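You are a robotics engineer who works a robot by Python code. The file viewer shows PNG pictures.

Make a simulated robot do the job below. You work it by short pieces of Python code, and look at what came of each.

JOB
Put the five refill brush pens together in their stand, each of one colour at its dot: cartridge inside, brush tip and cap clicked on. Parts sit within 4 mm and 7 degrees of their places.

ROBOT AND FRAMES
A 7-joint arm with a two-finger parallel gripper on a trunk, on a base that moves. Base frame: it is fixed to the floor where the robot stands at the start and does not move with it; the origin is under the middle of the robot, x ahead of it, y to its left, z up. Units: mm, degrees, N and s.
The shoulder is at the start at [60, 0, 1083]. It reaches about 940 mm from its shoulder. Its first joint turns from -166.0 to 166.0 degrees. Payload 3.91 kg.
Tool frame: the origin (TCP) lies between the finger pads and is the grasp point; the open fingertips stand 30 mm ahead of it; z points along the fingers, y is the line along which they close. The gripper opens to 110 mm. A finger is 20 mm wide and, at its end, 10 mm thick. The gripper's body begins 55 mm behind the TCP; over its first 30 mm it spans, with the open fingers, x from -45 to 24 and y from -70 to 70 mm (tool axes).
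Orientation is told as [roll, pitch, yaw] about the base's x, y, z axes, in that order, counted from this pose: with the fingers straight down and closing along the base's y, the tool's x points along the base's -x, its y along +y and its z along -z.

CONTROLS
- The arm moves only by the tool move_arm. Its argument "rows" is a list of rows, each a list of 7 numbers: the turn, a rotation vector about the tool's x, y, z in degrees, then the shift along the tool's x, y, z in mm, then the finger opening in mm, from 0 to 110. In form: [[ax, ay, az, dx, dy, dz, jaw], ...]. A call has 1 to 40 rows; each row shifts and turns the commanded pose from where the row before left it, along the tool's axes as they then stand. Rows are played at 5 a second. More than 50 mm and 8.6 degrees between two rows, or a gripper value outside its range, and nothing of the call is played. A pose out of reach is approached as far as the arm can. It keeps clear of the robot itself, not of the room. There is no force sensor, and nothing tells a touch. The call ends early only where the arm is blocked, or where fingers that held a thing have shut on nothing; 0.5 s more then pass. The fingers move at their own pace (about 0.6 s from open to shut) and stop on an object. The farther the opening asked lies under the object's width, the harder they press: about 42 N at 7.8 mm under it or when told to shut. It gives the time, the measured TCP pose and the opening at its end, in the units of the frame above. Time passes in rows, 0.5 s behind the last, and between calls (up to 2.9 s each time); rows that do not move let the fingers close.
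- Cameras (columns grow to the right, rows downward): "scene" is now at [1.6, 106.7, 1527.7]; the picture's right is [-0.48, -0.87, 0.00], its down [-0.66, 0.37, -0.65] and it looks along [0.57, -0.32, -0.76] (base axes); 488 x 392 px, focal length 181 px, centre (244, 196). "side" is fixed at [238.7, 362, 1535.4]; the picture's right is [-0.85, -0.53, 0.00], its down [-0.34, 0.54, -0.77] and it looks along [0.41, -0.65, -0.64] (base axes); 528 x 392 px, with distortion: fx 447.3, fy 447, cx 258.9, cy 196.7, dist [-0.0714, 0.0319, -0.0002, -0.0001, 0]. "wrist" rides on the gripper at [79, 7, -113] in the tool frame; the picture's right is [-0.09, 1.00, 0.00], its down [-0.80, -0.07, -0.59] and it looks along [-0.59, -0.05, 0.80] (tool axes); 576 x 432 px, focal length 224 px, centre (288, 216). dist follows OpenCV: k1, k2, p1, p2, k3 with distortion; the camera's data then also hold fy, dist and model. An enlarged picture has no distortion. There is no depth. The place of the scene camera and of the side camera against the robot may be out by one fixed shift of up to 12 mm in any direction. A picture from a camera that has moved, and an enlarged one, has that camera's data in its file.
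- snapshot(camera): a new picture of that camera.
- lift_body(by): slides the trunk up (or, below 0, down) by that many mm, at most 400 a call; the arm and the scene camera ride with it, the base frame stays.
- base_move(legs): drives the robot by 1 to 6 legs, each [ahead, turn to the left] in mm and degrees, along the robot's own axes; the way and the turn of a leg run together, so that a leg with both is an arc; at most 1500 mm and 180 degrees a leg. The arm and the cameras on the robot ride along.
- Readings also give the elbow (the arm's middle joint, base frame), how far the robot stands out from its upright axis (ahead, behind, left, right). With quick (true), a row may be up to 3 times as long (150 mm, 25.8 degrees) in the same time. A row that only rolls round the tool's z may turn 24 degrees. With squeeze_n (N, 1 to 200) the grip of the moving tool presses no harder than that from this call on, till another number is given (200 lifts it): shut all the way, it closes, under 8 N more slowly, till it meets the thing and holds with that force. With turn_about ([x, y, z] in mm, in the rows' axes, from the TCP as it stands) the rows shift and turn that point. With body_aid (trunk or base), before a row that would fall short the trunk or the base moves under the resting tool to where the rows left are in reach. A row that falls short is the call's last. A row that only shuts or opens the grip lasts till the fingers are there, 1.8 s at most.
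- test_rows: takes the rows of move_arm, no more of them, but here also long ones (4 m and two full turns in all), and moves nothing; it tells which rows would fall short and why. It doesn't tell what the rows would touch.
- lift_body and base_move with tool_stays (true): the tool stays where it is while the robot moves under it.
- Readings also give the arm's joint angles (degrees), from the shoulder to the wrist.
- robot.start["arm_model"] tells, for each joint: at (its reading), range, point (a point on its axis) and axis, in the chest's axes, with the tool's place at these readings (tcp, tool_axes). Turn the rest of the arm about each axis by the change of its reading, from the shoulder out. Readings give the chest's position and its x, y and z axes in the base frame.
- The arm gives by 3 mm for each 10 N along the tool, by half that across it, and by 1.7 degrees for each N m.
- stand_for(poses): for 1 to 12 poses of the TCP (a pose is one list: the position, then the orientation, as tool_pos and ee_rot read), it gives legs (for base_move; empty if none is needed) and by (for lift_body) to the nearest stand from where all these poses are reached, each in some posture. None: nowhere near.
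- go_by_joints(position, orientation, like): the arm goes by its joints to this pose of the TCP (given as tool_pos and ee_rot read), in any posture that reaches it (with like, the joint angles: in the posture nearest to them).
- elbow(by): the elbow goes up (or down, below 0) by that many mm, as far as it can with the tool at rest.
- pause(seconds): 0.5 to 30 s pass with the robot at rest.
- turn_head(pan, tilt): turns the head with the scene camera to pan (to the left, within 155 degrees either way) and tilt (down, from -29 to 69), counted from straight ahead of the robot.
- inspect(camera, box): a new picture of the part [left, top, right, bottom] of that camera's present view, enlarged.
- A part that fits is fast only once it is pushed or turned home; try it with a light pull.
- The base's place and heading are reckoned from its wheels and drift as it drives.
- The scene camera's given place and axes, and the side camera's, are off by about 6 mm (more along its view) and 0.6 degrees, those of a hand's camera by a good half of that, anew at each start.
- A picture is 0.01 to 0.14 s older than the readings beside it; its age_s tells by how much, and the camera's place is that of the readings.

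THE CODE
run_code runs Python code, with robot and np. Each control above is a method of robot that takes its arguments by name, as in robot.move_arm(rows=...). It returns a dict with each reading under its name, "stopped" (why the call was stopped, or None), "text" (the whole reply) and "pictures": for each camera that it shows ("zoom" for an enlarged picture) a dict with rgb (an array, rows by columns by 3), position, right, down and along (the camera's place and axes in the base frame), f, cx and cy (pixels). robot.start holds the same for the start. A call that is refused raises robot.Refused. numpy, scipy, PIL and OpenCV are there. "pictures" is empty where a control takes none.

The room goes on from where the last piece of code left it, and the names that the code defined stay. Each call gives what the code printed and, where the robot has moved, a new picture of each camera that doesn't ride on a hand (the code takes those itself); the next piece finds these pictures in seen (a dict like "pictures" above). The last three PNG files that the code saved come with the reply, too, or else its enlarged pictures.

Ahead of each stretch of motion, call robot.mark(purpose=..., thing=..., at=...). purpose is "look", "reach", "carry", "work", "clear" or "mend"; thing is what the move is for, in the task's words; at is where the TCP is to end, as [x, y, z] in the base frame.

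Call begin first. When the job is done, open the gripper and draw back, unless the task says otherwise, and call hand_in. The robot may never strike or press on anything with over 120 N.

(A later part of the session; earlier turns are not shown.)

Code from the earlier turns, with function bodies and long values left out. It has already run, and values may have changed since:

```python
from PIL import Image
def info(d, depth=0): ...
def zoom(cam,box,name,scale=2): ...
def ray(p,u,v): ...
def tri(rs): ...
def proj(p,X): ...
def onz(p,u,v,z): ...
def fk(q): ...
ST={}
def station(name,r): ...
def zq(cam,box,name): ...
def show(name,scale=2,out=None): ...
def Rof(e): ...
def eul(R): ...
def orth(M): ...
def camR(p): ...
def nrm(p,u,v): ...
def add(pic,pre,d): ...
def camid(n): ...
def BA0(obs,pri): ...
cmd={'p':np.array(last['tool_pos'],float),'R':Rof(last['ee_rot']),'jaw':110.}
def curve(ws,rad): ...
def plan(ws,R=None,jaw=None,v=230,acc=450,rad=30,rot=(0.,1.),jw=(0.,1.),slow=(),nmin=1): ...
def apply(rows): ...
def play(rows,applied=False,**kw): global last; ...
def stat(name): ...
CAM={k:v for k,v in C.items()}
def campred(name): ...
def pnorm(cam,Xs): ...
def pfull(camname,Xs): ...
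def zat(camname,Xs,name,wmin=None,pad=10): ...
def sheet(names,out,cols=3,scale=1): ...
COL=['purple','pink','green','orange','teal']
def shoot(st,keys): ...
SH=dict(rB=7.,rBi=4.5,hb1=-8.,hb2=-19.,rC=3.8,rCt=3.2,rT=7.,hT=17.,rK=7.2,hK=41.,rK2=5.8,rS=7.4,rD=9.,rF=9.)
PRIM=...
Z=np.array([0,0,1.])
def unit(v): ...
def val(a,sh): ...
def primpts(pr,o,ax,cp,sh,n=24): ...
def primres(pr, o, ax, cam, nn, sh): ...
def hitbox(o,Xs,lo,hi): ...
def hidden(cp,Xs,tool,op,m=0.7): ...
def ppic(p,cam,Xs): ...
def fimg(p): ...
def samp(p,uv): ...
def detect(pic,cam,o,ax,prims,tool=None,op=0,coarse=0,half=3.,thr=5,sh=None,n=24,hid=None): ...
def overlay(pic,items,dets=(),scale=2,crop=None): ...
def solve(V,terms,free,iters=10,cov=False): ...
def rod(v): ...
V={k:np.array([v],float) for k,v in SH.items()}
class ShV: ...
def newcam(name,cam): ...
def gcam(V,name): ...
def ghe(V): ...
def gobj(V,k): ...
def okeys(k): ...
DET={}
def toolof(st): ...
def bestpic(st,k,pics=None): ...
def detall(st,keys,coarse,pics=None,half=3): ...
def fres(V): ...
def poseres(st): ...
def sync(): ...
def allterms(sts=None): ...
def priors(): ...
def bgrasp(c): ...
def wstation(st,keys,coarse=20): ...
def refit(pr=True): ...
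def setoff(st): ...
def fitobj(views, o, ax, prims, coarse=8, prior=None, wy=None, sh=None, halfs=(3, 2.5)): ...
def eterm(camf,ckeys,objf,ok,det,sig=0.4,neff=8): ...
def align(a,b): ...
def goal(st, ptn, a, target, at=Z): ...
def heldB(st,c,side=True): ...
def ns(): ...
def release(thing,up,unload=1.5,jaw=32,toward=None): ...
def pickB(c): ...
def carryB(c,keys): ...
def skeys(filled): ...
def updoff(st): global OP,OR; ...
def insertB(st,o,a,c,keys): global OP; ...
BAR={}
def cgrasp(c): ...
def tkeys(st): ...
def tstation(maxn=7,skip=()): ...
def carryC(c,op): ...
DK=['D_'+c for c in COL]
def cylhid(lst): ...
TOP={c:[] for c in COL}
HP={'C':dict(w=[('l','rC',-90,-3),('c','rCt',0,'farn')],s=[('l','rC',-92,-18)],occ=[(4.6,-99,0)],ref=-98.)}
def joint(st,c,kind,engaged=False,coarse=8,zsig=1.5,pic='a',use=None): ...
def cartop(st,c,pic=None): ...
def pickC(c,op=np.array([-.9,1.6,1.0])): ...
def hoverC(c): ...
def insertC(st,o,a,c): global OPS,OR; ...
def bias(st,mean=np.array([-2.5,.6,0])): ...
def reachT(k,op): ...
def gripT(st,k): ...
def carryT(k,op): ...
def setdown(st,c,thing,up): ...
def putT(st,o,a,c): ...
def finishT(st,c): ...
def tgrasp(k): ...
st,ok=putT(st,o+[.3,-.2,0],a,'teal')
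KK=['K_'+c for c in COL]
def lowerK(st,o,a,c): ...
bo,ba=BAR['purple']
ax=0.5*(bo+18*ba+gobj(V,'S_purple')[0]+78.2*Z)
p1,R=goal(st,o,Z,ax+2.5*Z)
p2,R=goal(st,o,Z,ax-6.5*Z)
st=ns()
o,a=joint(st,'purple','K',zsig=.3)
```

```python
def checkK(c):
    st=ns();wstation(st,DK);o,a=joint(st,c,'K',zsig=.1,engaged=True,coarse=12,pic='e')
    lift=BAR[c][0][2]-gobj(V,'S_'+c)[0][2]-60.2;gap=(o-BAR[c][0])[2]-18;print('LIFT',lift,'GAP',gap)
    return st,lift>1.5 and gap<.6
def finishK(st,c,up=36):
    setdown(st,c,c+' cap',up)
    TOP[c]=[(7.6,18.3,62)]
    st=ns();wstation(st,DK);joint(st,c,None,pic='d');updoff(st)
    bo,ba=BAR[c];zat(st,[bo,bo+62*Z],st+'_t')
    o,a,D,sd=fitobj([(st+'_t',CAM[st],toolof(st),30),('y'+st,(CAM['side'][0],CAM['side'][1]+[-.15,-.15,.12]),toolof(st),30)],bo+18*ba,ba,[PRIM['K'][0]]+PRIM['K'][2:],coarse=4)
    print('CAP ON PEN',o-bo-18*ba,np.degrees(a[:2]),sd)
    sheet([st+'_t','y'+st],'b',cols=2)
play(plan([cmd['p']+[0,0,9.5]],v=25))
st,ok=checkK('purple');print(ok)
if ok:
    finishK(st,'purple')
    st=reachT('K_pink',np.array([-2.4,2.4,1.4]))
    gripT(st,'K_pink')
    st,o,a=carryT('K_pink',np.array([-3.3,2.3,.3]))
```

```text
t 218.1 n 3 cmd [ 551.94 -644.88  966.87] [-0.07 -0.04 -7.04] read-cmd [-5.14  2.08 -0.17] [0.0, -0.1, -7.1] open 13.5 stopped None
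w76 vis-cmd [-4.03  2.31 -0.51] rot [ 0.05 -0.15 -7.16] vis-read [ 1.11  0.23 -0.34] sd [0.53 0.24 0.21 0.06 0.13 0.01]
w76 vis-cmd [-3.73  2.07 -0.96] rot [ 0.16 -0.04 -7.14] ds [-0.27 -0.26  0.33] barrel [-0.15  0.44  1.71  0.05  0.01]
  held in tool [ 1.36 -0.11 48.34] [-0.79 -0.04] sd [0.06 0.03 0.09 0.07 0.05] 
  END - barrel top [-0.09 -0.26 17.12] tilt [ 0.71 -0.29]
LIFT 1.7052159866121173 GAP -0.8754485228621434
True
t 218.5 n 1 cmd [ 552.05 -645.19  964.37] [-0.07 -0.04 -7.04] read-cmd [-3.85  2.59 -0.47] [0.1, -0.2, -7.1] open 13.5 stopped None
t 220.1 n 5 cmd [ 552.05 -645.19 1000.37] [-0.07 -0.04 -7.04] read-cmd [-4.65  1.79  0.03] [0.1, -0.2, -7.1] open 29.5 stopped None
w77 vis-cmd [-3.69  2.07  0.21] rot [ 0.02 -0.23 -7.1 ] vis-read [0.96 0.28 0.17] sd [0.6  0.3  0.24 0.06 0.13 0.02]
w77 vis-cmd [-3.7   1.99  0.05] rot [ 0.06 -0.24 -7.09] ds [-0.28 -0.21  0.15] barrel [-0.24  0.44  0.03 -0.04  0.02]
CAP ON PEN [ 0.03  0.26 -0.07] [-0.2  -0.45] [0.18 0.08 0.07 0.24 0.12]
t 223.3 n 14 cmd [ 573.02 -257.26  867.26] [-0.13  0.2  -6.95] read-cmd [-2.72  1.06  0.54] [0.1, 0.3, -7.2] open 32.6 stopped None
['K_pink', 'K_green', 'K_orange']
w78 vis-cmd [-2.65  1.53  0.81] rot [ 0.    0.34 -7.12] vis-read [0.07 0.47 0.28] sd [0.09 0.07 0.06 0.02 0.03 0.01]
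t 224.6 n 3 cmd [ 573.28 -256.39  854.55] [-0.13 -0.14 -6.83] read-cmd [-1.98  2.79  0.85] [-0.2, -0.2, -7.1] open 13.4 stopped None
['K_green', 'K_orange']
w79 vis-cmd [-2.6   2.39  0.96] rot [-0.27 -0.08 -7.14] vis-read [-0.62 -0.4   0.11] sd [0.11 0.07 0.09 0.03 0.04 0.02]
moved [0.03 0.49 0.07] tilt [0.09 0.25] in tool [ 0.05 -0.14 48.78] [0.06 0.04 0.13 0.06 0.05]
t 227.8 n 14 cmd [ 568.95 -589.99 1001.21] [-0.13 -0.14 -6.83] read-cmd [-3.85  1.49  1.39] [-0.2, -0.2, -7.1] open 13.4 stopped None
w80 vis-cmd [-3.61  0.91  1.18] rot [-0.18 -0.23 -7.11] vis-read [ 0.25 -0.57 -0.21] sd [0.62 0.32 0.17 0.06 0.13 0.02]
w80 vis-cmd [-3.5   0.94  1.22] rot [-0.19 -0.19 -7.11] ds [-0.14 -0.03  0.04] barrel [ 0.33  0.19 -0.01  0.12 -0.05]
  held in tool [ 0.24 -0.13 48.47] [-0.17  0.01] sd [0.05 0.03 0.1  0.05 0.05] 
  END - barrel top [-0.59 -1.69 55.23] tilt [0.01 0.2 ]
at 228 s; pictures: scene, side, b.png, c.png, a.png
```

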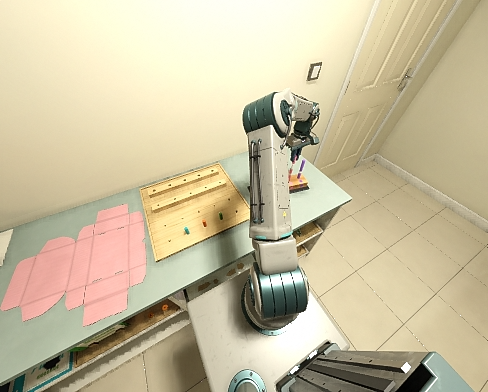

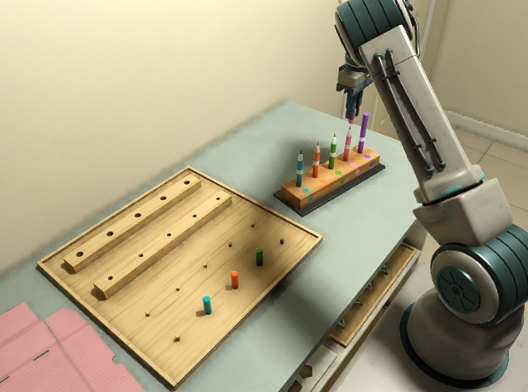

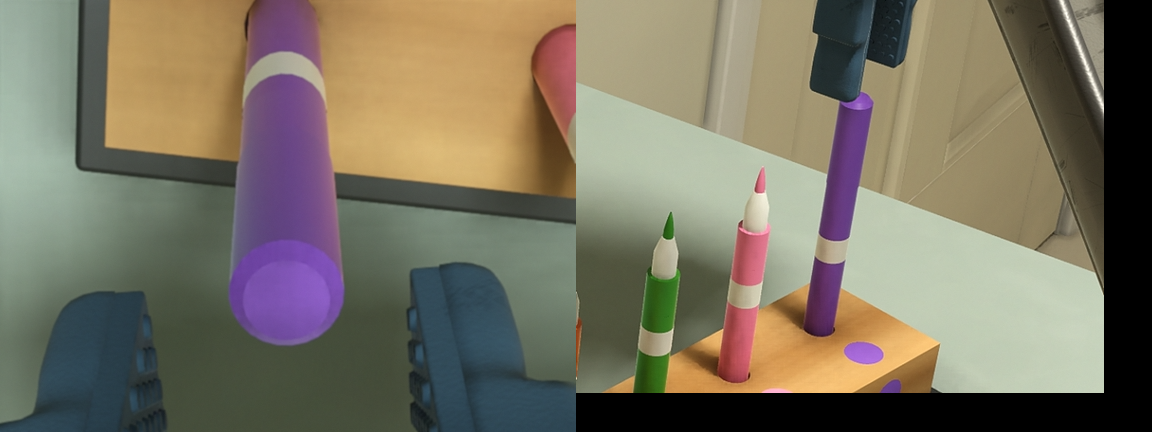

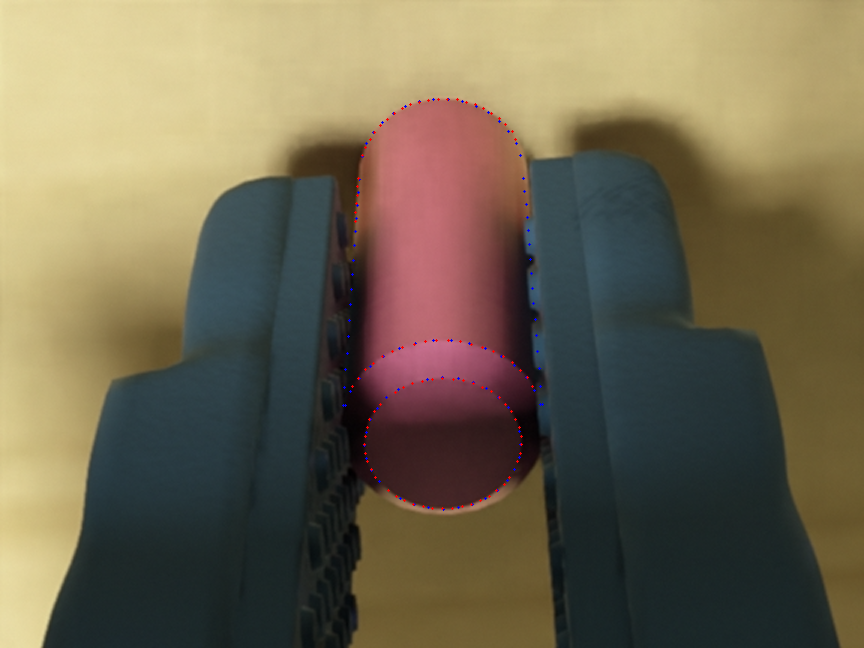

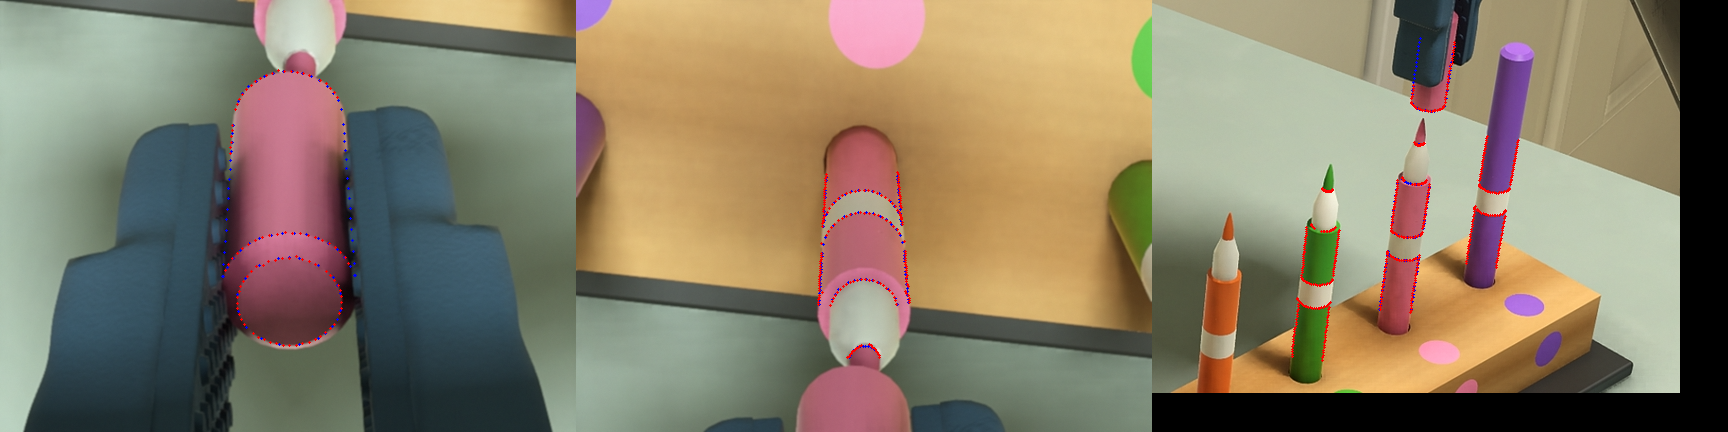

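```python
def putK(st,o,a,c):
    st,o,a=lowerK(st,o,a,c)
    bo,ba=BAR[c];ax=0.5*(bo+18*ba+gobj(V,'S_'+c)[0]+78.2*Z)
    p1,R=goal(st,o,Z,ax+2.5*Z);p2,R=goal(st,o,Z,ax-6.8*Z)
    robot.mark(purpose='work',thing=c+' cap',at=(p2+[0,0,6.5]).round().tolist())
    rows=plan([p1,p2],R=R,v=18,rad=1);apply(rows);rows.append([0.]*7)
    r2=plan([p2+[0,0,10]],v=25);apply(r2)
    play(rows+r2,applied=True)
    return checkK(c)
st,ok=putK(st,o,a,'pink');print(ok)
if ok:
    finishK(st,'pink')
    st=reachT('K_green',np.array([-2.5,2.1,1.1]))
    gripT(st,'K_green')
    st,o,a=carryT('K_green',np.array([-3.3,1.9,.7]))
```

```text
t 228.9 n 4 cmd [ 569.18 -589.04  968.99] [-0.   -0.13 -6.83] read-cmd [-4.58  2.14  0.21] [-0.2, -0.2, -7.1] open 13.4 stopped None
w81 vis-cmd [-3.9   1.81  0.19] rot [-0.2  -0.22 -7.13] vis-read [ 0.68 -0.33 -0.03] sd [0.55 0.26 0.16 0.06 0.13 0.01]
w81 vis-cmd [-3.86  1.78  0.15] rot [-0.19 -0.21 -7.12] ds [-0.16 -0.04  0.08] barrel [ 0.09  0.23  0.02 -0.07  0.01]
  held in tool [ 0.25 -0.13 48.45] [-0.16  0.02] sd [0.05 0.03 0.11 0.05 0.05] 
  END - barrel top [-0.48  0.06 21.93] tilt [-0.03  0.21]
t 230.9 n 8 cmd [ 569.6  -589.21  968.25] [-0.   -0.13 -6.83] read-cmd [-4.7   2.51  0.55] [-0.2, -0.1, -7.1] open 13.4 stopped None
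w82 vis-cmd [-3.88  2.17  0.49] rot [-0.19 -0.14 -7.11] vis-read [ 0.81 -0.34 -0.07] sd [0.55 0.26 0.15 0.06 0.13 0.01]
w82 vis-cmd [-3.87  2.12  0.42] rot [-0.17 -0.13 -7.1 ] ds [-0.14 -0.06  0.11] barrel [-0.1   0.61  3.59  0.03  0.18]
  held in tool [ 0.29 -0.17 48.51] [-0.25  0.07] sd [0.07 0.04 0.08 0.09 0.06] 
  END - barrel top [ 0.03 -0.17 17.83] tilt [0.15 0.22]
LIFT 3.593018988071819 GAP -0.17405750472801174
True
t 231.5 n 2 cmd [ 569.67 -589.64  963.85] [-0.   -0.13 -6.83] read-cmd [-3.67  2.34  1.25] [-0.2, -0.2, -7.1] open 13.4 stopped None
t 233.2 n 5 cmd [ 569.67 -589.64  999.85] [-0.   -0.13 -6.83] read-cmd [-5.67  1.34 -0.25] [-0.2, -0.2, -7.1] open 29.6 stopped None
w83 vis-cmd [-4.38  1.91  0.13] rot [-0.21 -0.25 -7.1 ] vis-read [1.29 0.57 0.38] sd [0.61 0.31 0.17 0.06 0.13 0.02]
w83 vis-cmd [-4.48  1.92  0.12] rot [-0.21 -0.29 -7.09] ds [-0.18 -0.06  0.05] barrel [0.06 0.29 0.01 0.05 0.04]
CAP ON PEN [-0.07  0.2   0.14] [-0.2  -0.41] [0.17 0.08 0.09 0.25 0.12]
t 236.6 n 15 cmd [ 582.54 -177.53  867.56] [ 0.21  0.16 -6.74] read-cmd [-3.04  2.63  0.44] [0.2, 0.3, -7.1] open 32.3 stopped None
['K_green', 'K_orange', 'K_teal']
w84 vis-cmd [-2.97  1.92  1.59] rot [ 0.16  0.4  -7.12] vis-read [ 0.07 -0.71  1.15] sd [0.09 0.08 0.06 0.02 0.03 0.01]
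t 238.0 n 3 cmd [ 583.01 -177.36  853.78] [ 0.05 -0.24 -6.62] read-cmd [-4.01  3.66  0.32] [0.1, -0.1, -6.6] open 13.5 stopped None
['K_orange', 'K_teal']
w85 vis-cmd [-2.47  2.5   1.58] rot [-0.1  -0.08 -6.57] vis-read [ 1.54 -1.16  1.25] sd [0.11 0.07 0.09 0.03 0.04 0.02]
moved [-0.17  0.34  0.06] tilt [0.05 0.24] in tool [ 0.71 -0.22 48.63] [0.06 0.04 0.13 0.06 0.05]
t 241.3 n 14 cmd [ 588.07 -534.6  1000.66] [ 0.05 -0.24 -6.62] read-cmd [-3.37  0.7   0.84] [0.1, -0.1, -6.6] open 13.5 stopped None
w86 vis-cmd [-3.6   1.23  0.5 ] rot [ 0.08 -0.07 -6.64] vis-read [-0.23  0.53 -0.34] sd [0.62 0.32 0.13 0.06 0.13 0.02]
w86 vis-cmd [-4.06  1.36  0.59] rot [ 0.05 -0.23 -6.63] ds [-0.17 -0.02  0.15] barrel [-0.11 -0.39 -0.04  0.05 -0.15]
  held in tool [ 0.91 -0.03 48.27] [-0.12 -0.09] sd [0.05 0.03 0.1  0.05 0.05] 
  END - barrel top [-0.62  0.08 54.29] tilt [-0.13 -0.12]
at 241 s; pictures: scene, side, b.png, c.png, a.png
```

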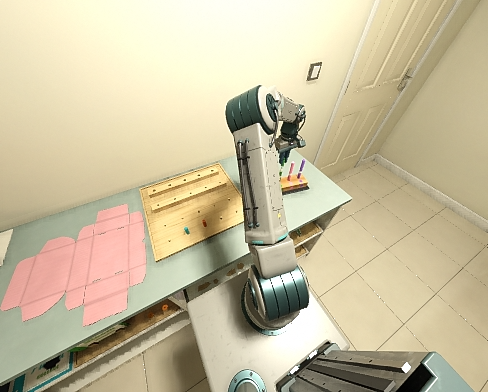

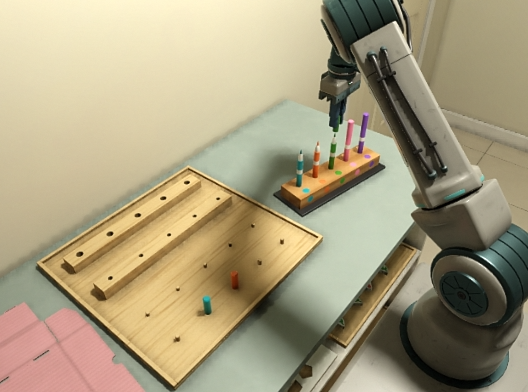

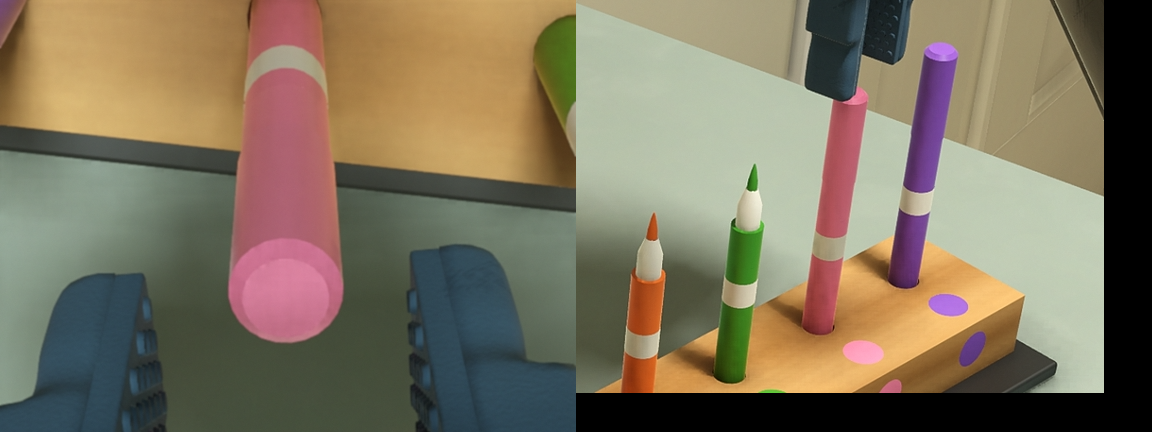

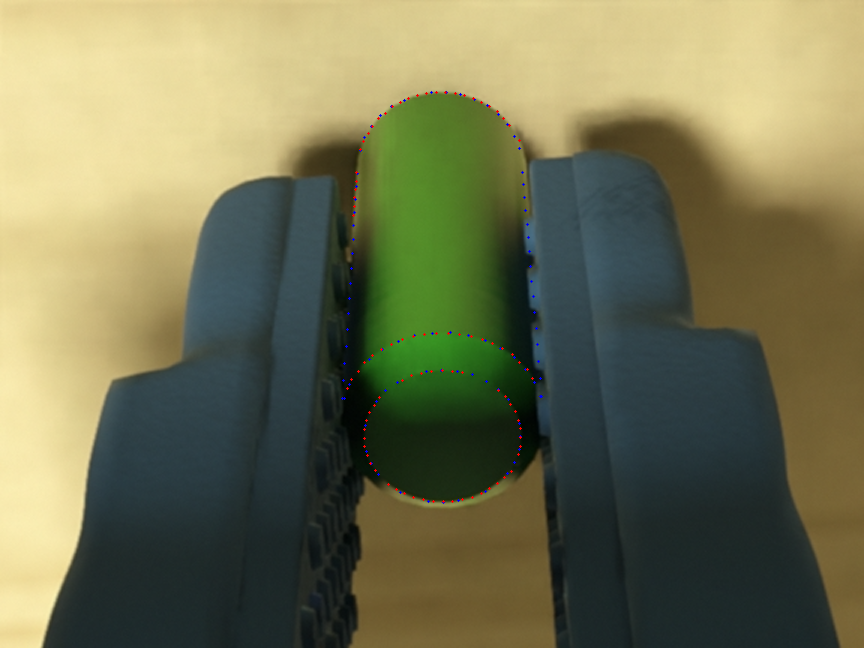

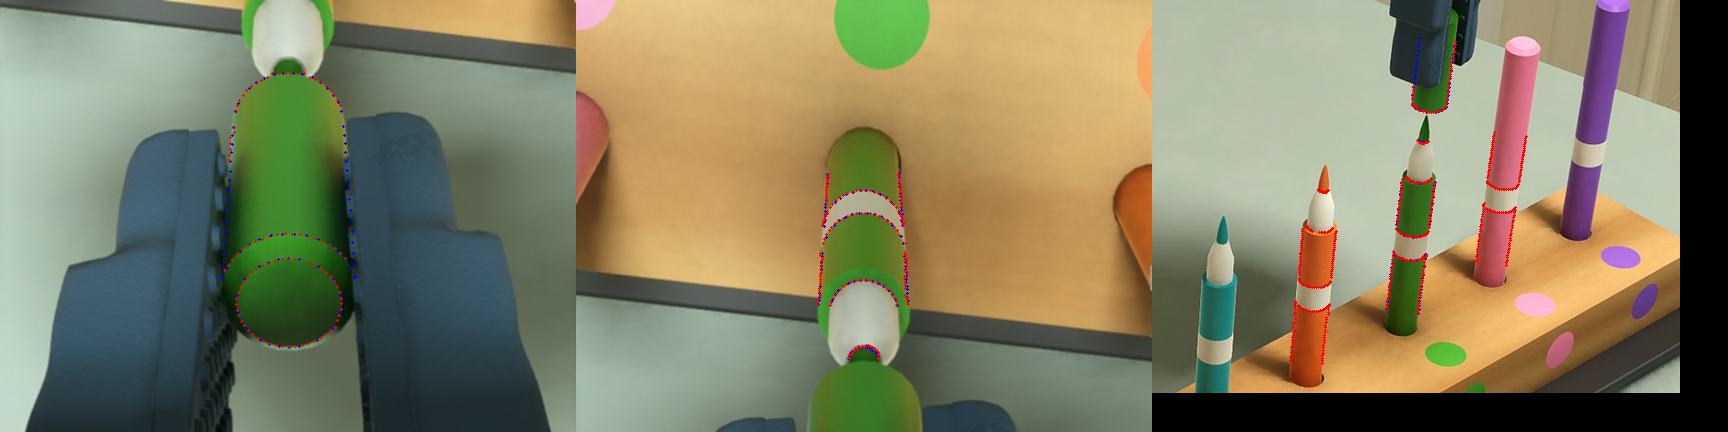

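```python
st,ok=putK(st,o,a,'green');print(ok)
if ok:
    finishK(st,'green')
    st=reachT('K_orange',np.array([-2.6,2.3,1.4]))
    gripT(st,'K_orange')
    st,o,a=carryT('K_orange',np.array([-3.6,1.8,.6]))
```

```text
t 242.5 n 4 cmd [ 588.4  -534.79  969.4 ] [-0.04 -0.16 -6.62] read-cmd [-2.9   2.39  0.1 ] [0.1, -0.1, -6.6] open 13.5 stopped None
w87 vis-cmd [-3.18  1.87  0.59] rot [ 0.04 -0.07 -6.63] vis-read [-0.29 -0.51  0.49] sd [0.55 0.26 0.13 0.06 0.13 0.01]
w87 vis-cmd [-3.33  1.93  0.58] rot [ 0.02 -0.14 -6.63] ds [-0.12 -0.05  0.13] barrel [-0.05 -0.32  0.02  0.07 -0.19]
  held in tool [ 1.02 -0.13 48.21] [-0.21  0.06] sd [0.05 0.03 0.1  0.05 0.05] 
  END - barrel top [ 0.17  0.29 23.02] tilt [0.08 0.03]
t 244.4 n 8 cmd [ 588.26 -534.94  967.57] [-0.04 -0.16 -6.62] read-cmd [-4.76  1.84 -0.47] [0.1, -0.1, -6.6] open 13.5 stopped None
w88 vis-cmd [-4.09  2.28  0.29] rot [ 0.03 -0.09 -6.64] vis-read [0.67 0.44 0.76] sd [0.55 0.26 0.13 0.06 0.13 0.01]
w88 vis-cmd [-4.11  2.37  0.22] rot [-0.01 -0.12 -6.64] ds [-0.1  -0.09  0.18] barrel [-0.79  0.36  2.96 -0.23 -0.02]
  held in tool [ 1.1  -0.2  48.33] [-0.39  0.14] sd [0.05 0.02 0.08 0.06 0.04] 
  END - barrel top [-0.11 -0.2  17.76] tilt [0.29 0.12]
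LIFT 2.963191975283891 GAP -0.23896779726067052
True
t 245.0 n 2 cmd [ 588.81 -535.19  963.81] [-0.04 -0.16 -6.62] read-cmd [-4.41  1.89  1.69] [0.0, -0.1, -6.6] open 13.5 stopped None
t 246.7 n 5 cmd [ 588.81 -535.19  999.81] [-0.04 -0.16 -6.62] read-cmd [-3.21  1.29  0.79] [-0.1, -0.2, -6.7] open 29.7 stopped None
w89 vis-cmd [-2.81  1.95  0.75] rot [-0.03 -0.22 -6.67] vis-read [ 0.41  0.66 -0.04] sd [0.62 0.32 0.13 0.06 0.13 0.02]
w89 vis-cmd [-3.18  2.    0.79] rot [-0.04 -0.35 -6.66] ds [-0.24 -0.06  0.11] barrel [ 0.01 -0.41 -0.    0.07 -0.3 ]
CAP ON PEN [-0.06  0.42  0.12] [-0.24 -0.41] [0.17 0.08 0.07 0.23 0.12]
t 250.0 n 15 cmd [592.13 -98.26 867.26] [-0.    0.19 -6.97] read-cmd [-2.83  2.16 -0.06] [0.1, 0.2, -7.2] open 33.1 stopped None
['K_orange', 'K_teal']
w90 vis-cmd [-2.54  1.87  0.84] rot [ 0.02  0.39 -7.1 ] vis-read [ 0.29 -0.29  0.9 ] sd [0.11 0.13 0.07 0.04 0.04 0.02]
t 251.3 n 3 cmd [592.08 -97.83 854.52] [-0.02 -0.2  -6.87] read-cmd [-1.98  2.33  0.58] [-0.2, 0.0, -7.4] open 13.6 stopped None
['K_teal']
w91 vis-cmd [-2.89  2.39  1.31] rot [-0.25  0.01 -7.37] vis-read [-0.91  0.06  0.73] sd [0.3  0.32 0.13 0.06 0.07 0.15]
moved [-0.22  0.12  0.07] tilt [0.13 0.26] in tool [-0.18 -0.16 49.1 ] [0.06 0.04 0.13 0.06 0.05]
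t 254.8 n 15 cmd [ 605.92 -479.46 1001.23] [-0.02 -0.2  -6.87] read-cmd [-3.02  1.46  0.27] [-0.2, 0.0, -7.3] open 13.6 stopped None
w92 vis-cmd [-2.85  1.14  0.46] rot [-0.14 -0.02 -7.24] vis-read [ 0.17 -0.32  0.2 ] sd [0.62 0.31 0.16 0.06 0.13 0.02]
w92 vis-cmd [-3.2   1.3   0.46] rot [-0.18 -0.16 -7.25] ds [-0.12  0.01  0.02] barrel [ 0.45  0.33 -0.02  0.1  -0.07]
  held in tool [-0.03 -0.09 48.83] [-0.09 -0.03] sd [0.05 0.03 0.11 0.05 0.05] 
  END - barrel top [-0.09 -0.93 54.15] tilt [-0.04  0.17]
at 255 s; pictures: scene, side, b.png, c.png, a.png
```

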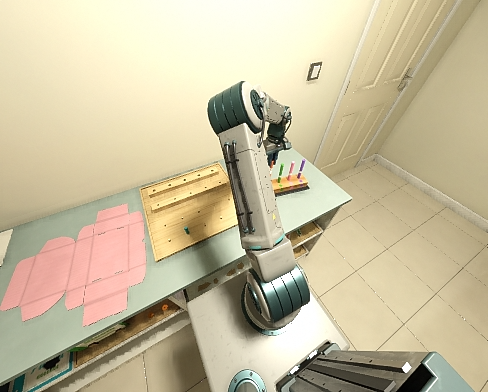

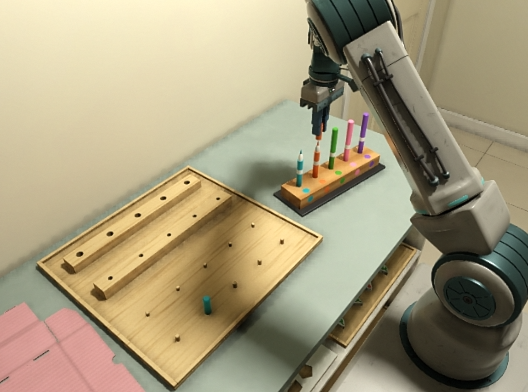

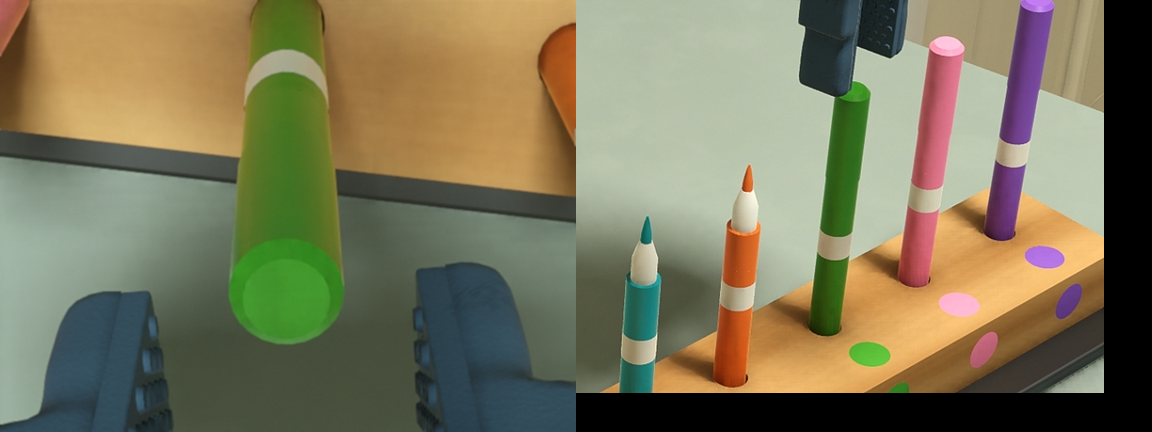

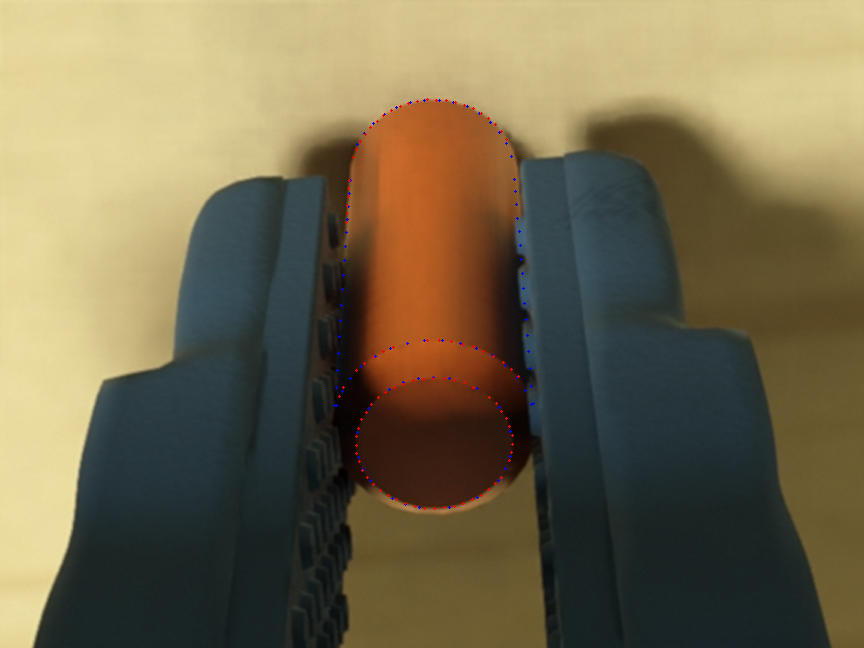

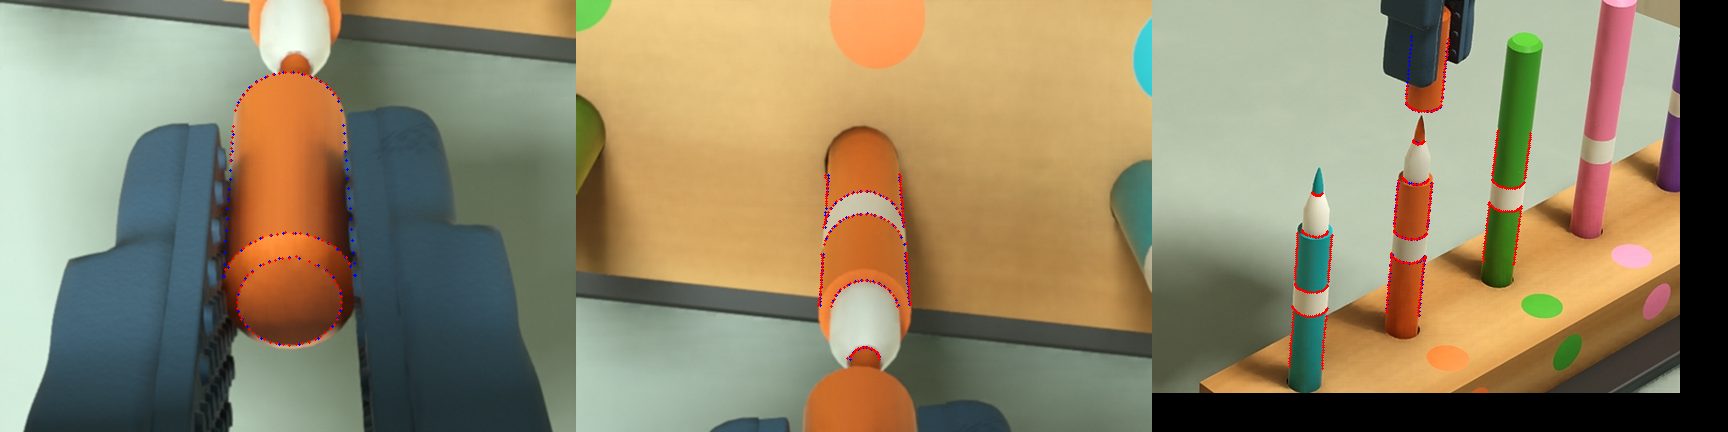

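```python
def poseres(st):
    s=ST[st];Rr=Rof(s['ee_rot']);pr=np.array(s['tool_pos'])
    def f(V):
        R,t=gcam(V,st);Rh,th=ghe(V);Rt=R@Rh.T;E=Rt@Rr.T
        return np.r_[(t-Rt@th-pr)/1.0,np.degrees(0.5*np.array([E[2,1]-E[1,2],E[0,2]-E[2,0],E[1,0]-E[0,1]]))/.12]
    return f
st,ok=putK(st,o,a,'orange');print(ok)
if ok:
    finishK(st,'orange')
    st=reachT('K_teal',np.array([-2.5,2.3,1.3]))
    gripT(st,'K_teal')
    st,o,a=carryT('K_teal',np.array([-3.3,1.6,.6]))
```

```text
t 256.0 n 4 cmd [ 605.72 -479.19  970.09] [ 0.09 -0.16 -6.87] read-cmd [-3.82  1.69  0.31] [-0.2, 0.0, -7.4] open 13.6 stopped None
w93 vis-cmd [-2.77  1.84  0.35] rot [-0.16 -0.03 -7.25] vis-read [1.05 0.15 0.04] sd [0.46 0.23 0.13 0.05 0.11 0.01]
w93 vis-cmd [-3.01  2.    0.3 ] rot [-0.22 -0.15 -7.26] ds [-0.13  0.03  0.03] barrel [ 0.42  0.37  0.02  0.07 -0.07]
  held in tool [ 0.07 -0.08 48.64] [-0.08 -0.03] sd [0.05 0.03 0.12 0.05 0.05] 
  END - barrel top [-0.16  0.   23.  ] tilt [-0.05  0.19]
t 257.9 n 8 cmd [ 605.69 -479.39  968.28] [ 0.09 -0.16 -6.87] read-cmd [-2.69  2.29 -0.68] [-0.2, 0.0, -7.3] open 13.6 stopped None
w94 vis-cmd [-3.03  1.19  0.21] rot [-0.17  0.   -7.24] vis-read [-0.34 -1.1   0.89] sd [0.45 0.23 0.13 0.05 0.11 0.01]
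w94 vis-cmd [-3.22  1.39  0.09] rot [-0.25 -0.11 -7.26] ds [-0.1  -0.01  0.04] barrel [-0.04 -0.42  3.    0.08 -0.11]
  held in tool [ 0.12 -0.12 48.72] [-0.21  0.01] sd [0.09 0.04 0.08 0.12 0.06] 
  END - barrel top [-0.05 -0.06 17.92] tilt [0.13 0.25]
LIFT 3.0006293123082486 GAP -0.07829280149951501
True
t 258.6 n 2 cmd [ 605.72 -479.09  964.48] [ 0.09 -0.16 -6.87] read-cmd [-1.82  1.09  0.42] [-0.2, 0.0, -7.4] open 13.6 stopped None
t 260.3 n 5 cmd [ 605.72 -479.09 1000.48] [ 0.09 -0.16 -6.87] read-cmd [-3.82  2.39  0.12] [0.1, -0.3, -7.2] open 29.8 stopped None
w95 vis-cmd [-2.99  2.12  1.  ] rot [ 0.18 -0.34 -7.24] vis-read [ 0.83 -0.27  0.88] sd [0.51 0.28 0.14 0.06 0.11 0.02]
w95 vis-cmd [-3.2   2.22  0.97] rot [ 0.15 -0.42 -7.24] ds [-0.14 -0.01 -0.01] barrel [ 0.09 -0.3   0.02  0.07 -0.1 ]
CAP ON PEN [-0.29  0.29  0.28] [ 0.05 -0.27] [0.17 0.08 0.08 0.24 0.12]
t 264.0 n 16 cmd [601.39 -18.77 867.36] [-0.06  0.27 -6.63] read-cmd [-3.59  0.07  1.34] [0.0, 0.2, -6.7] open 32.5 stopped None
['K_teal']
w96 vis-cmd [-2.91  0.92  1.49] rot [-0.14  0.31 -6.7 ] vis-read [0.68 0.85 0.15] sd [0.28 0.21 0.22 0.05 0.06 0.12]
t 265.5 n 3 cmd [601.8  -17.4  853.87] [ 0.08 -0.04 -6.93] read-cmd [-3.5  -0.8   1.03] [0.3, 0.0, -7.2] open 13.5 stopped None
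[]
w97 vis-cmd [-3.5  -0.8   1.03] rot [ 0.3  0.  -7.2] vis-read [ 0. -0.  0.] sd [1.03 1.04 1.01 0.12 0.12 0.12]
moved [-1.05 -1.67  0.07] tilt [-0.05 -0.08] in tool [ 0.46 -0.26 48.17] [0.06 0.04 0.13 0.06 0.06]
t 269.0 n 15 cmd [ 624.72 -424.25 1000.3 ] [ 0.08 -0.04 -6.93] read-cmd [-3.32 -0.45  1.2 ] [0.3, 0.0, -7.2] open 13.5 stopped None
w98 vis-cmd [-3.13 -0.03  1.71] rot [ 0.28  0.01 -7.23] vis-read [0.18 0.42 0.51] sd [0.51 0.26 0.2  0.06 0.1  0.01]
w98 vis-cmd [-3.35  0.03  1.75] rot [ 0.26 -0.07 -7.24] ds [-0.16  0.01  0.03] barrel [-0.47  0.01 -0.05  0.05 -0.1 ]
  held in tool [ 0.57 -0.01 47.88] [ 0.11 -0.1 ] sd [0.06 0.03 0.12 0.05 0.04] 
  END - barrel top [ 0.42 -1.11 55.49] tilt [-0.22 -0.34]
at 269 s; pictures: scene, side, b.png, c.png, a.png
```

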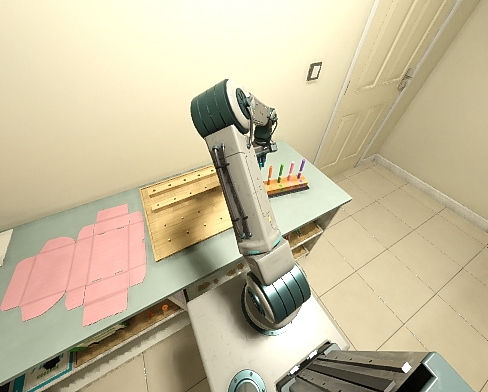

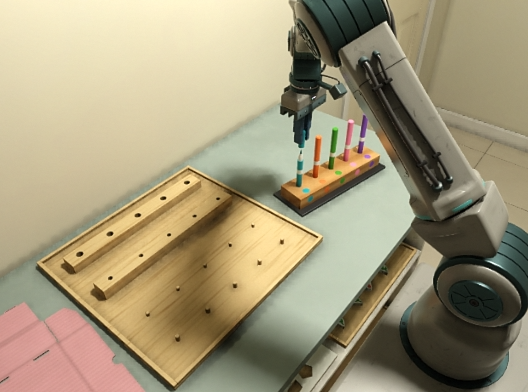

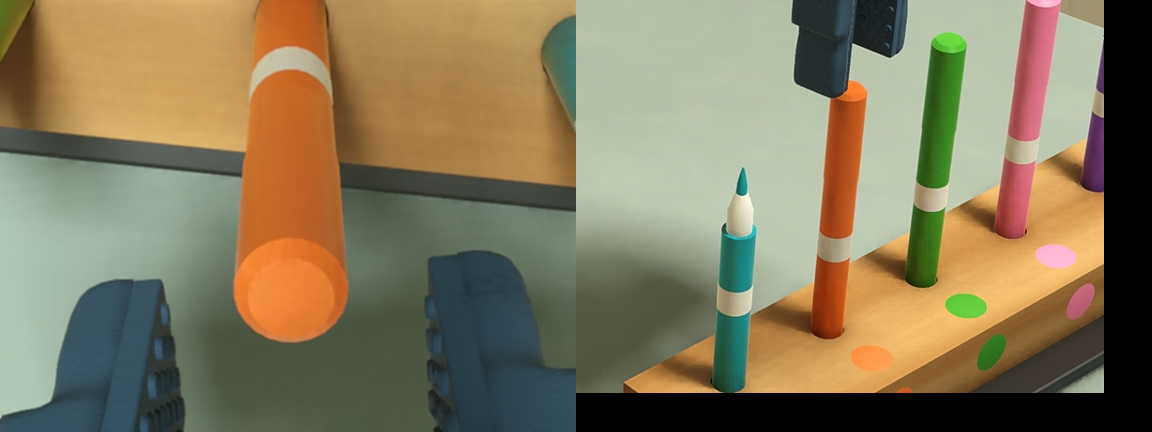

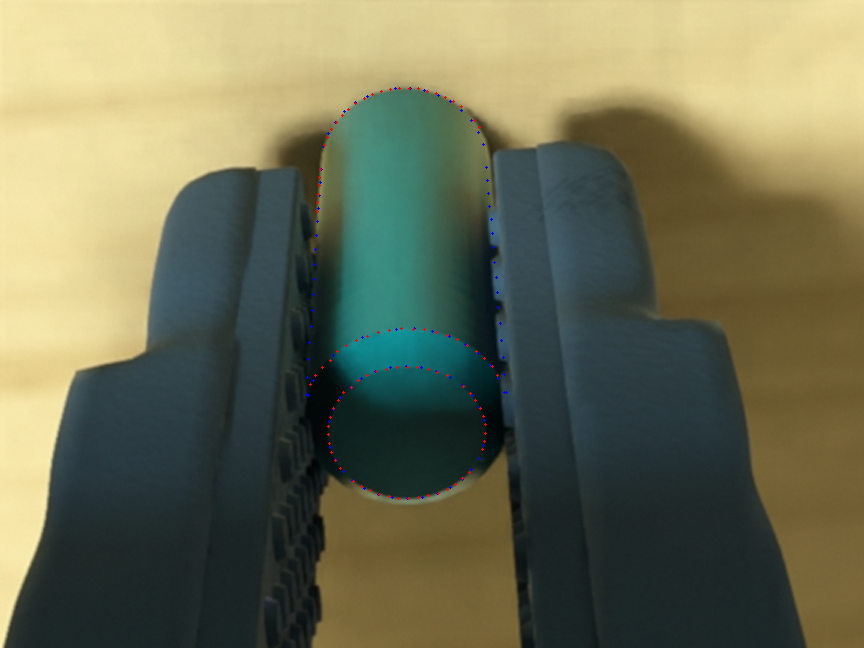

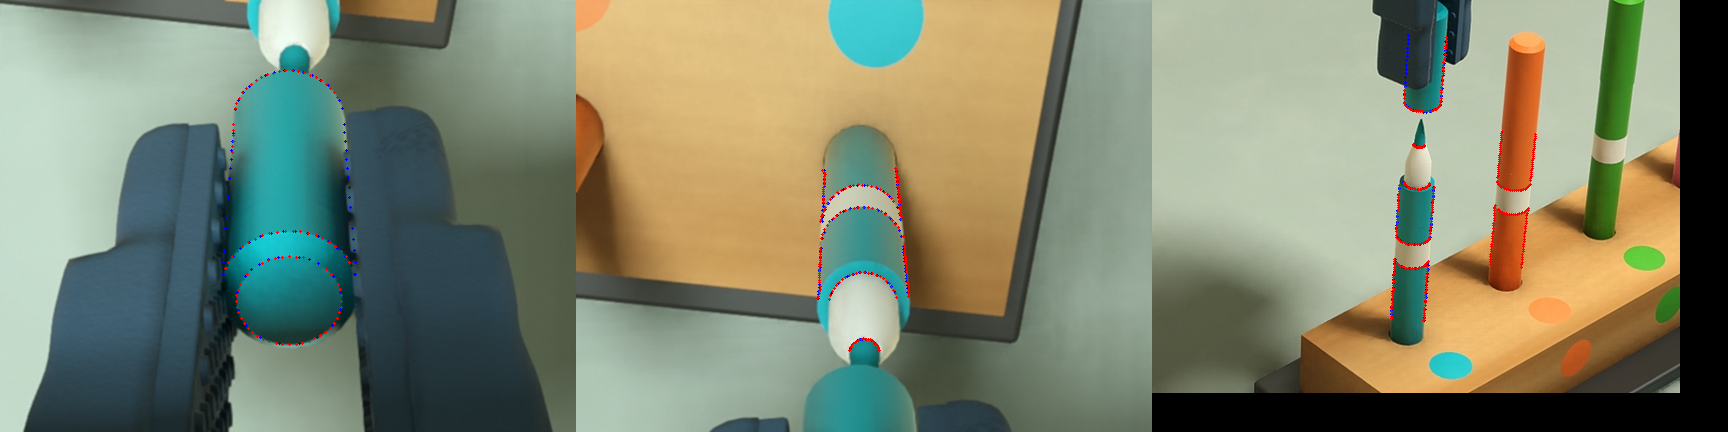

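```python
st,ok=putK(st,o+[0,-.35,0],a,'teal');print(ok)
if ok:
    c='teal';dz=BAR[c][0][2]-gobj(V,'S_'+c)[0][2]-60.2;dxy=-0.7*(BAR[c][0]-gobj(V,'S_'+c)[0])[:2]
    play(plan([cmd['p']+[dxy[0],dxy[1],-dz-.8]],v=25));BAR[c]=(gobj(V,'S_'+c)[0]+60.2*Z,Z);TOP[c]=[(7.6,18.3,62)]
    p0=cmd['p'].copy();e=p0+[-55,-30,135]
    robot.mark(purpose='clear',thing='teal cap',at=e.round().tolist())
    rows=[[0.,0.,0.,0.,0.,-.5,32.],[0.]*6+[32.]];apply(rows)
    r2=plan([p0+[0,0,75],e],jaw=90,jw=(.35,1),rad=30,v=200);apply(r2);play(rows+r2,applied=True)
    st=ns();wstation(st,DK);joint(st,'green',None,pic='d')
    for c in COL:
        bo,ba=BAR[c];h=gobj(V,'S_'+c)[0];zat('side',[h,bo+65*Z],'xf'+c,pad=4)
        views=[('xf'+c,(CAM['side'][0],CAM['side'][1]+[-.15,-.1,.1]),toolof(st),90)]
        if zat(st,[bo,bo+62*Z],st+'_t'+c) is not None:views.append((st+'_t'+c,CAM[st],toolof(st),90))
        o,a,D,sd=fitobj(views,bo+18*ba,ba,[PRIM['K'][0]]+PRIM['K'][2:],coarse=4,prior=[1,1,5,1,1])
        print(c,'barrel top - hole',bo-h,'tilt',np.degrees(ba[:2]),'cap off seat',o-bo-18*ba,'tilt',np.degrees(a[:2]))
    zq('side',[268,100,398,220],'xend');show('xend',2,'a');show(st+'_full',1.5,'b')
    zq('scene',[0,120,330,340],'xend2');show('xend2',2,'c')
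```

```text
t 270.2 n 4 cmd [ 624.51 -423.51  967.84] [-0.16  0.08 -6.93] read-cmd [-2.51  0.91 -0.34] [-0.3, 0.3, -7.2] open 13.5 stopped None
w99 vis-cmd [-2.54  1.09  0.53] rot [-0.26  0.31 -7.22] vis-read [-0.03  0.18  0.87] sd [0.45 0.21 0.18 0.05 0.1  0.01]
w99 vis-cmd [-2.69  1.17  0.46] rot [-0.3   0.23 -7.23] ds [-0.12 -0.02 -0.  ] barrel [-0.39  0.06 -0.03 -0.02 -0.06]
  held in tool [ 0.69 -0.04 47.7 ] [ 0.09 -0.05] sd [0.06 0.03 0.13 0.05 0.05] 
  END - barrel top [ 0.37  0.26 21.89] tilt [0.17 0.23]
t 272.2 n 8 cmd [ 624.33 -423.82  967.16] [-0.16  0.08 -6.93] read-cmd [-2.93  1.52  1.14] [-0.2, 0.2, -7.2] open 13.5 stopped None
w100 vis-cmd [-2.88  0.52  1.2 ] rot [-0.19  0.2  -7.23] vis-read [ 0.05 -1.    0.06] sd [0.45 0.21 0.18 0.05 0.1  0.01]
w100 vis-cmd [-2.77  0.61  0.82] rot [-0.28  0.21 -7.26] ds [-0.13 -0.07 -0.04] barrel [-0.37 -0.54  3.7   0.06 -0.26]
  held in tool [ 0.93  0.02 47.76] [-0.27 -0.13] sd [0.09 0.04 0.09 0.11 0.05] 
  END - barrel top [-0.12  0.11 17.79] tilt [0.5  0.08]
LIFT 3.7016733753661555 GAP -0.2114779655056509
True
t 273.1 n 2 cmd [ 624.59 -423.44  962.66] [-0.16  0.08 -6.93] read-cmd [-3.79  1.24  1.74] [-0.2, 0.2, -7.2] open 13.5 stopped None
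t 275.6 n 9 cmd [ 569.59 -453.44 1097.66] [-0.16  0.08 -6.93] read-cmd [-2.99 -0.06  1.94] [-0.1, 0.3, -7.2] open 89.9 stopped None
w101 vis-cmd [-2.76 -0.07  1.47] rot [-0.06  0.28 -7.23] vis-read [ 0.23 -0.01 -0.47] sd [0.67 0.51 0.26 0.07 0.1  0.02]
w101 vis-cmd [-3.07  0.27  1.29] rot [-0.13  0.2  -7.24] ds [-0.15  0.03  0.1 ] barrel [ 0.12 -0.37 -0.01  0.06 -0.44]
purple barrel top - hole [-0.07  0.58 60.17] tilt [-0.18  0.1 ] cap off seat [-0.01 -0.    0.25] tilt [-0.13  0.21]
pink barrel top - hole [ 0.15  0.41 60.22] tilt [-0.02  0.05] cap off seat [-0.14 -0.11  0.25] tilt [-0.08  0.3 ]
green barrel top - hole [ 0.12 -0.37 60.19] tilt [ 0.06 -0.44] cap off seat [-0.23  0.27  0.16] tilt [-0.01 -0.03]
orange barrel top - hole [ 0.1  -0.31 60.2 ] tilt [ 0.09 -0.2 ] cap off seat [-0.26  0.25  0.14] tilt [ 0.03 -0.24]
teal barrel top - hole [-0.48 -0.41 60.19] tilt [-0.13 -0.21] cap off seat [-0.16  0.29  0.21] tilt [ 0.04 -0.27]
at 276 s; pictures: scene, side, a.png, b.png, c.png
```

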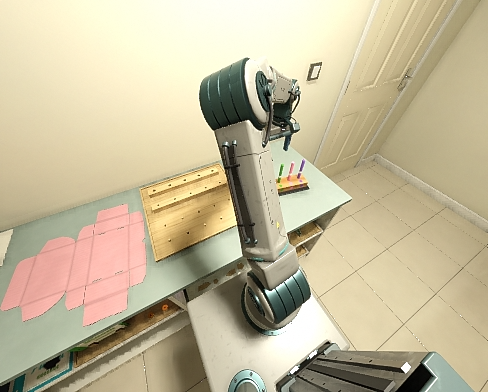

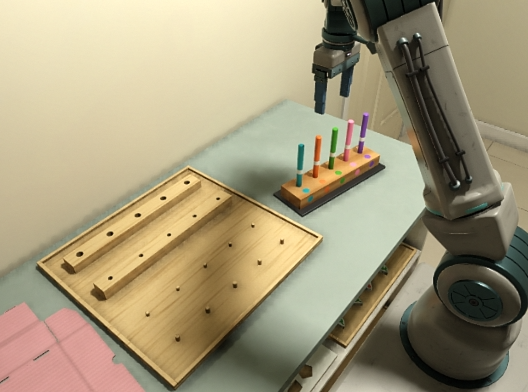

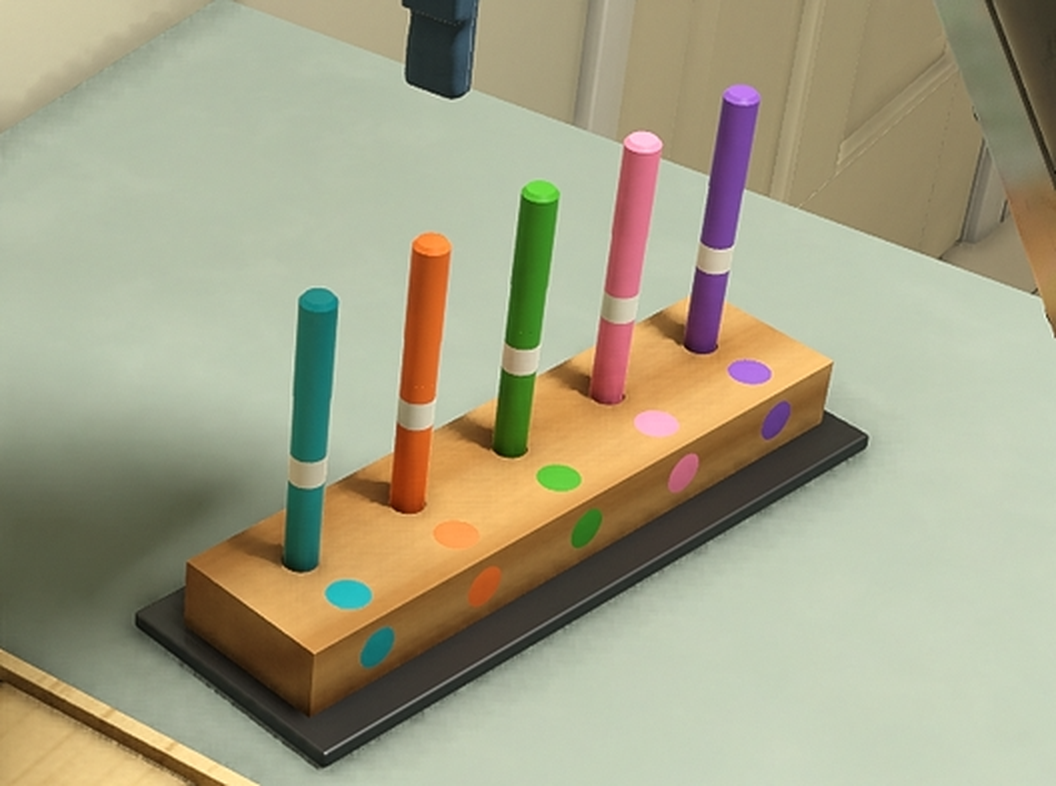

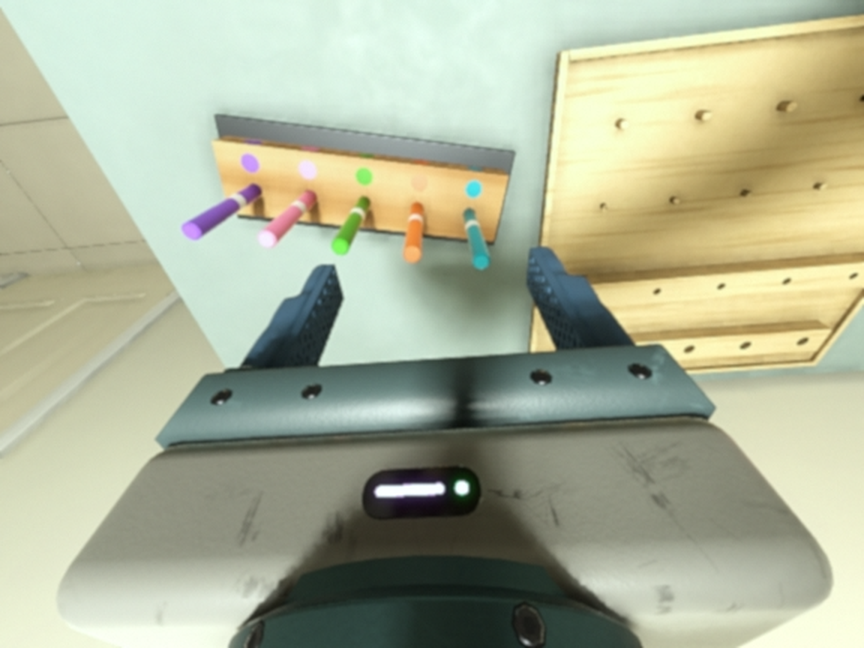

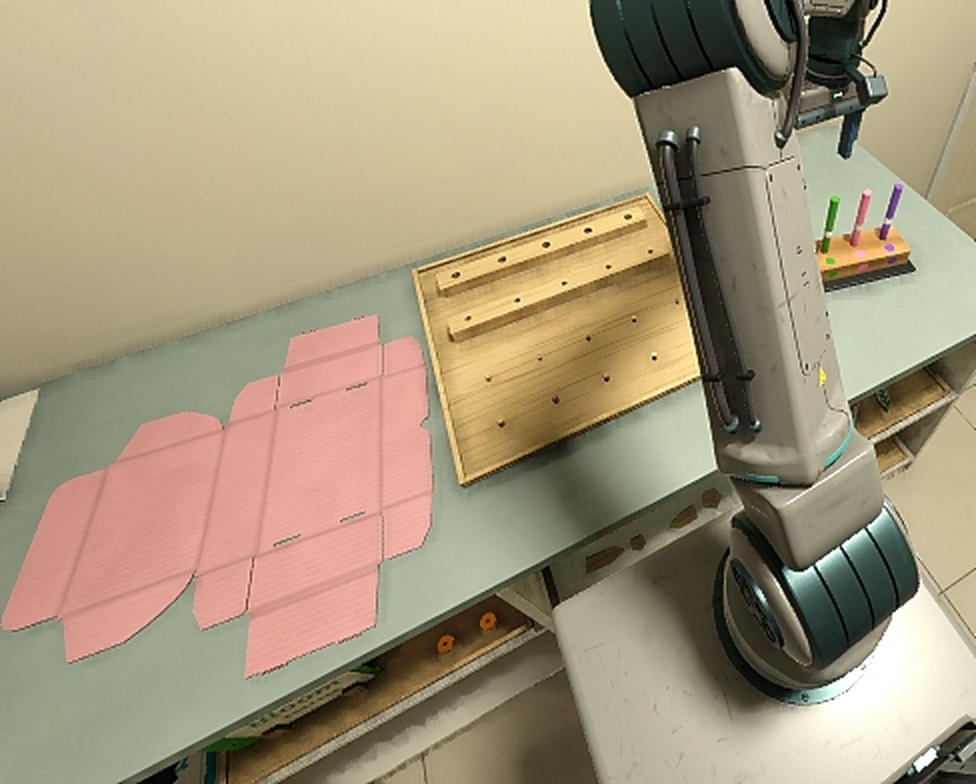

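Request:
hand_in()

```text
Handed in.
```

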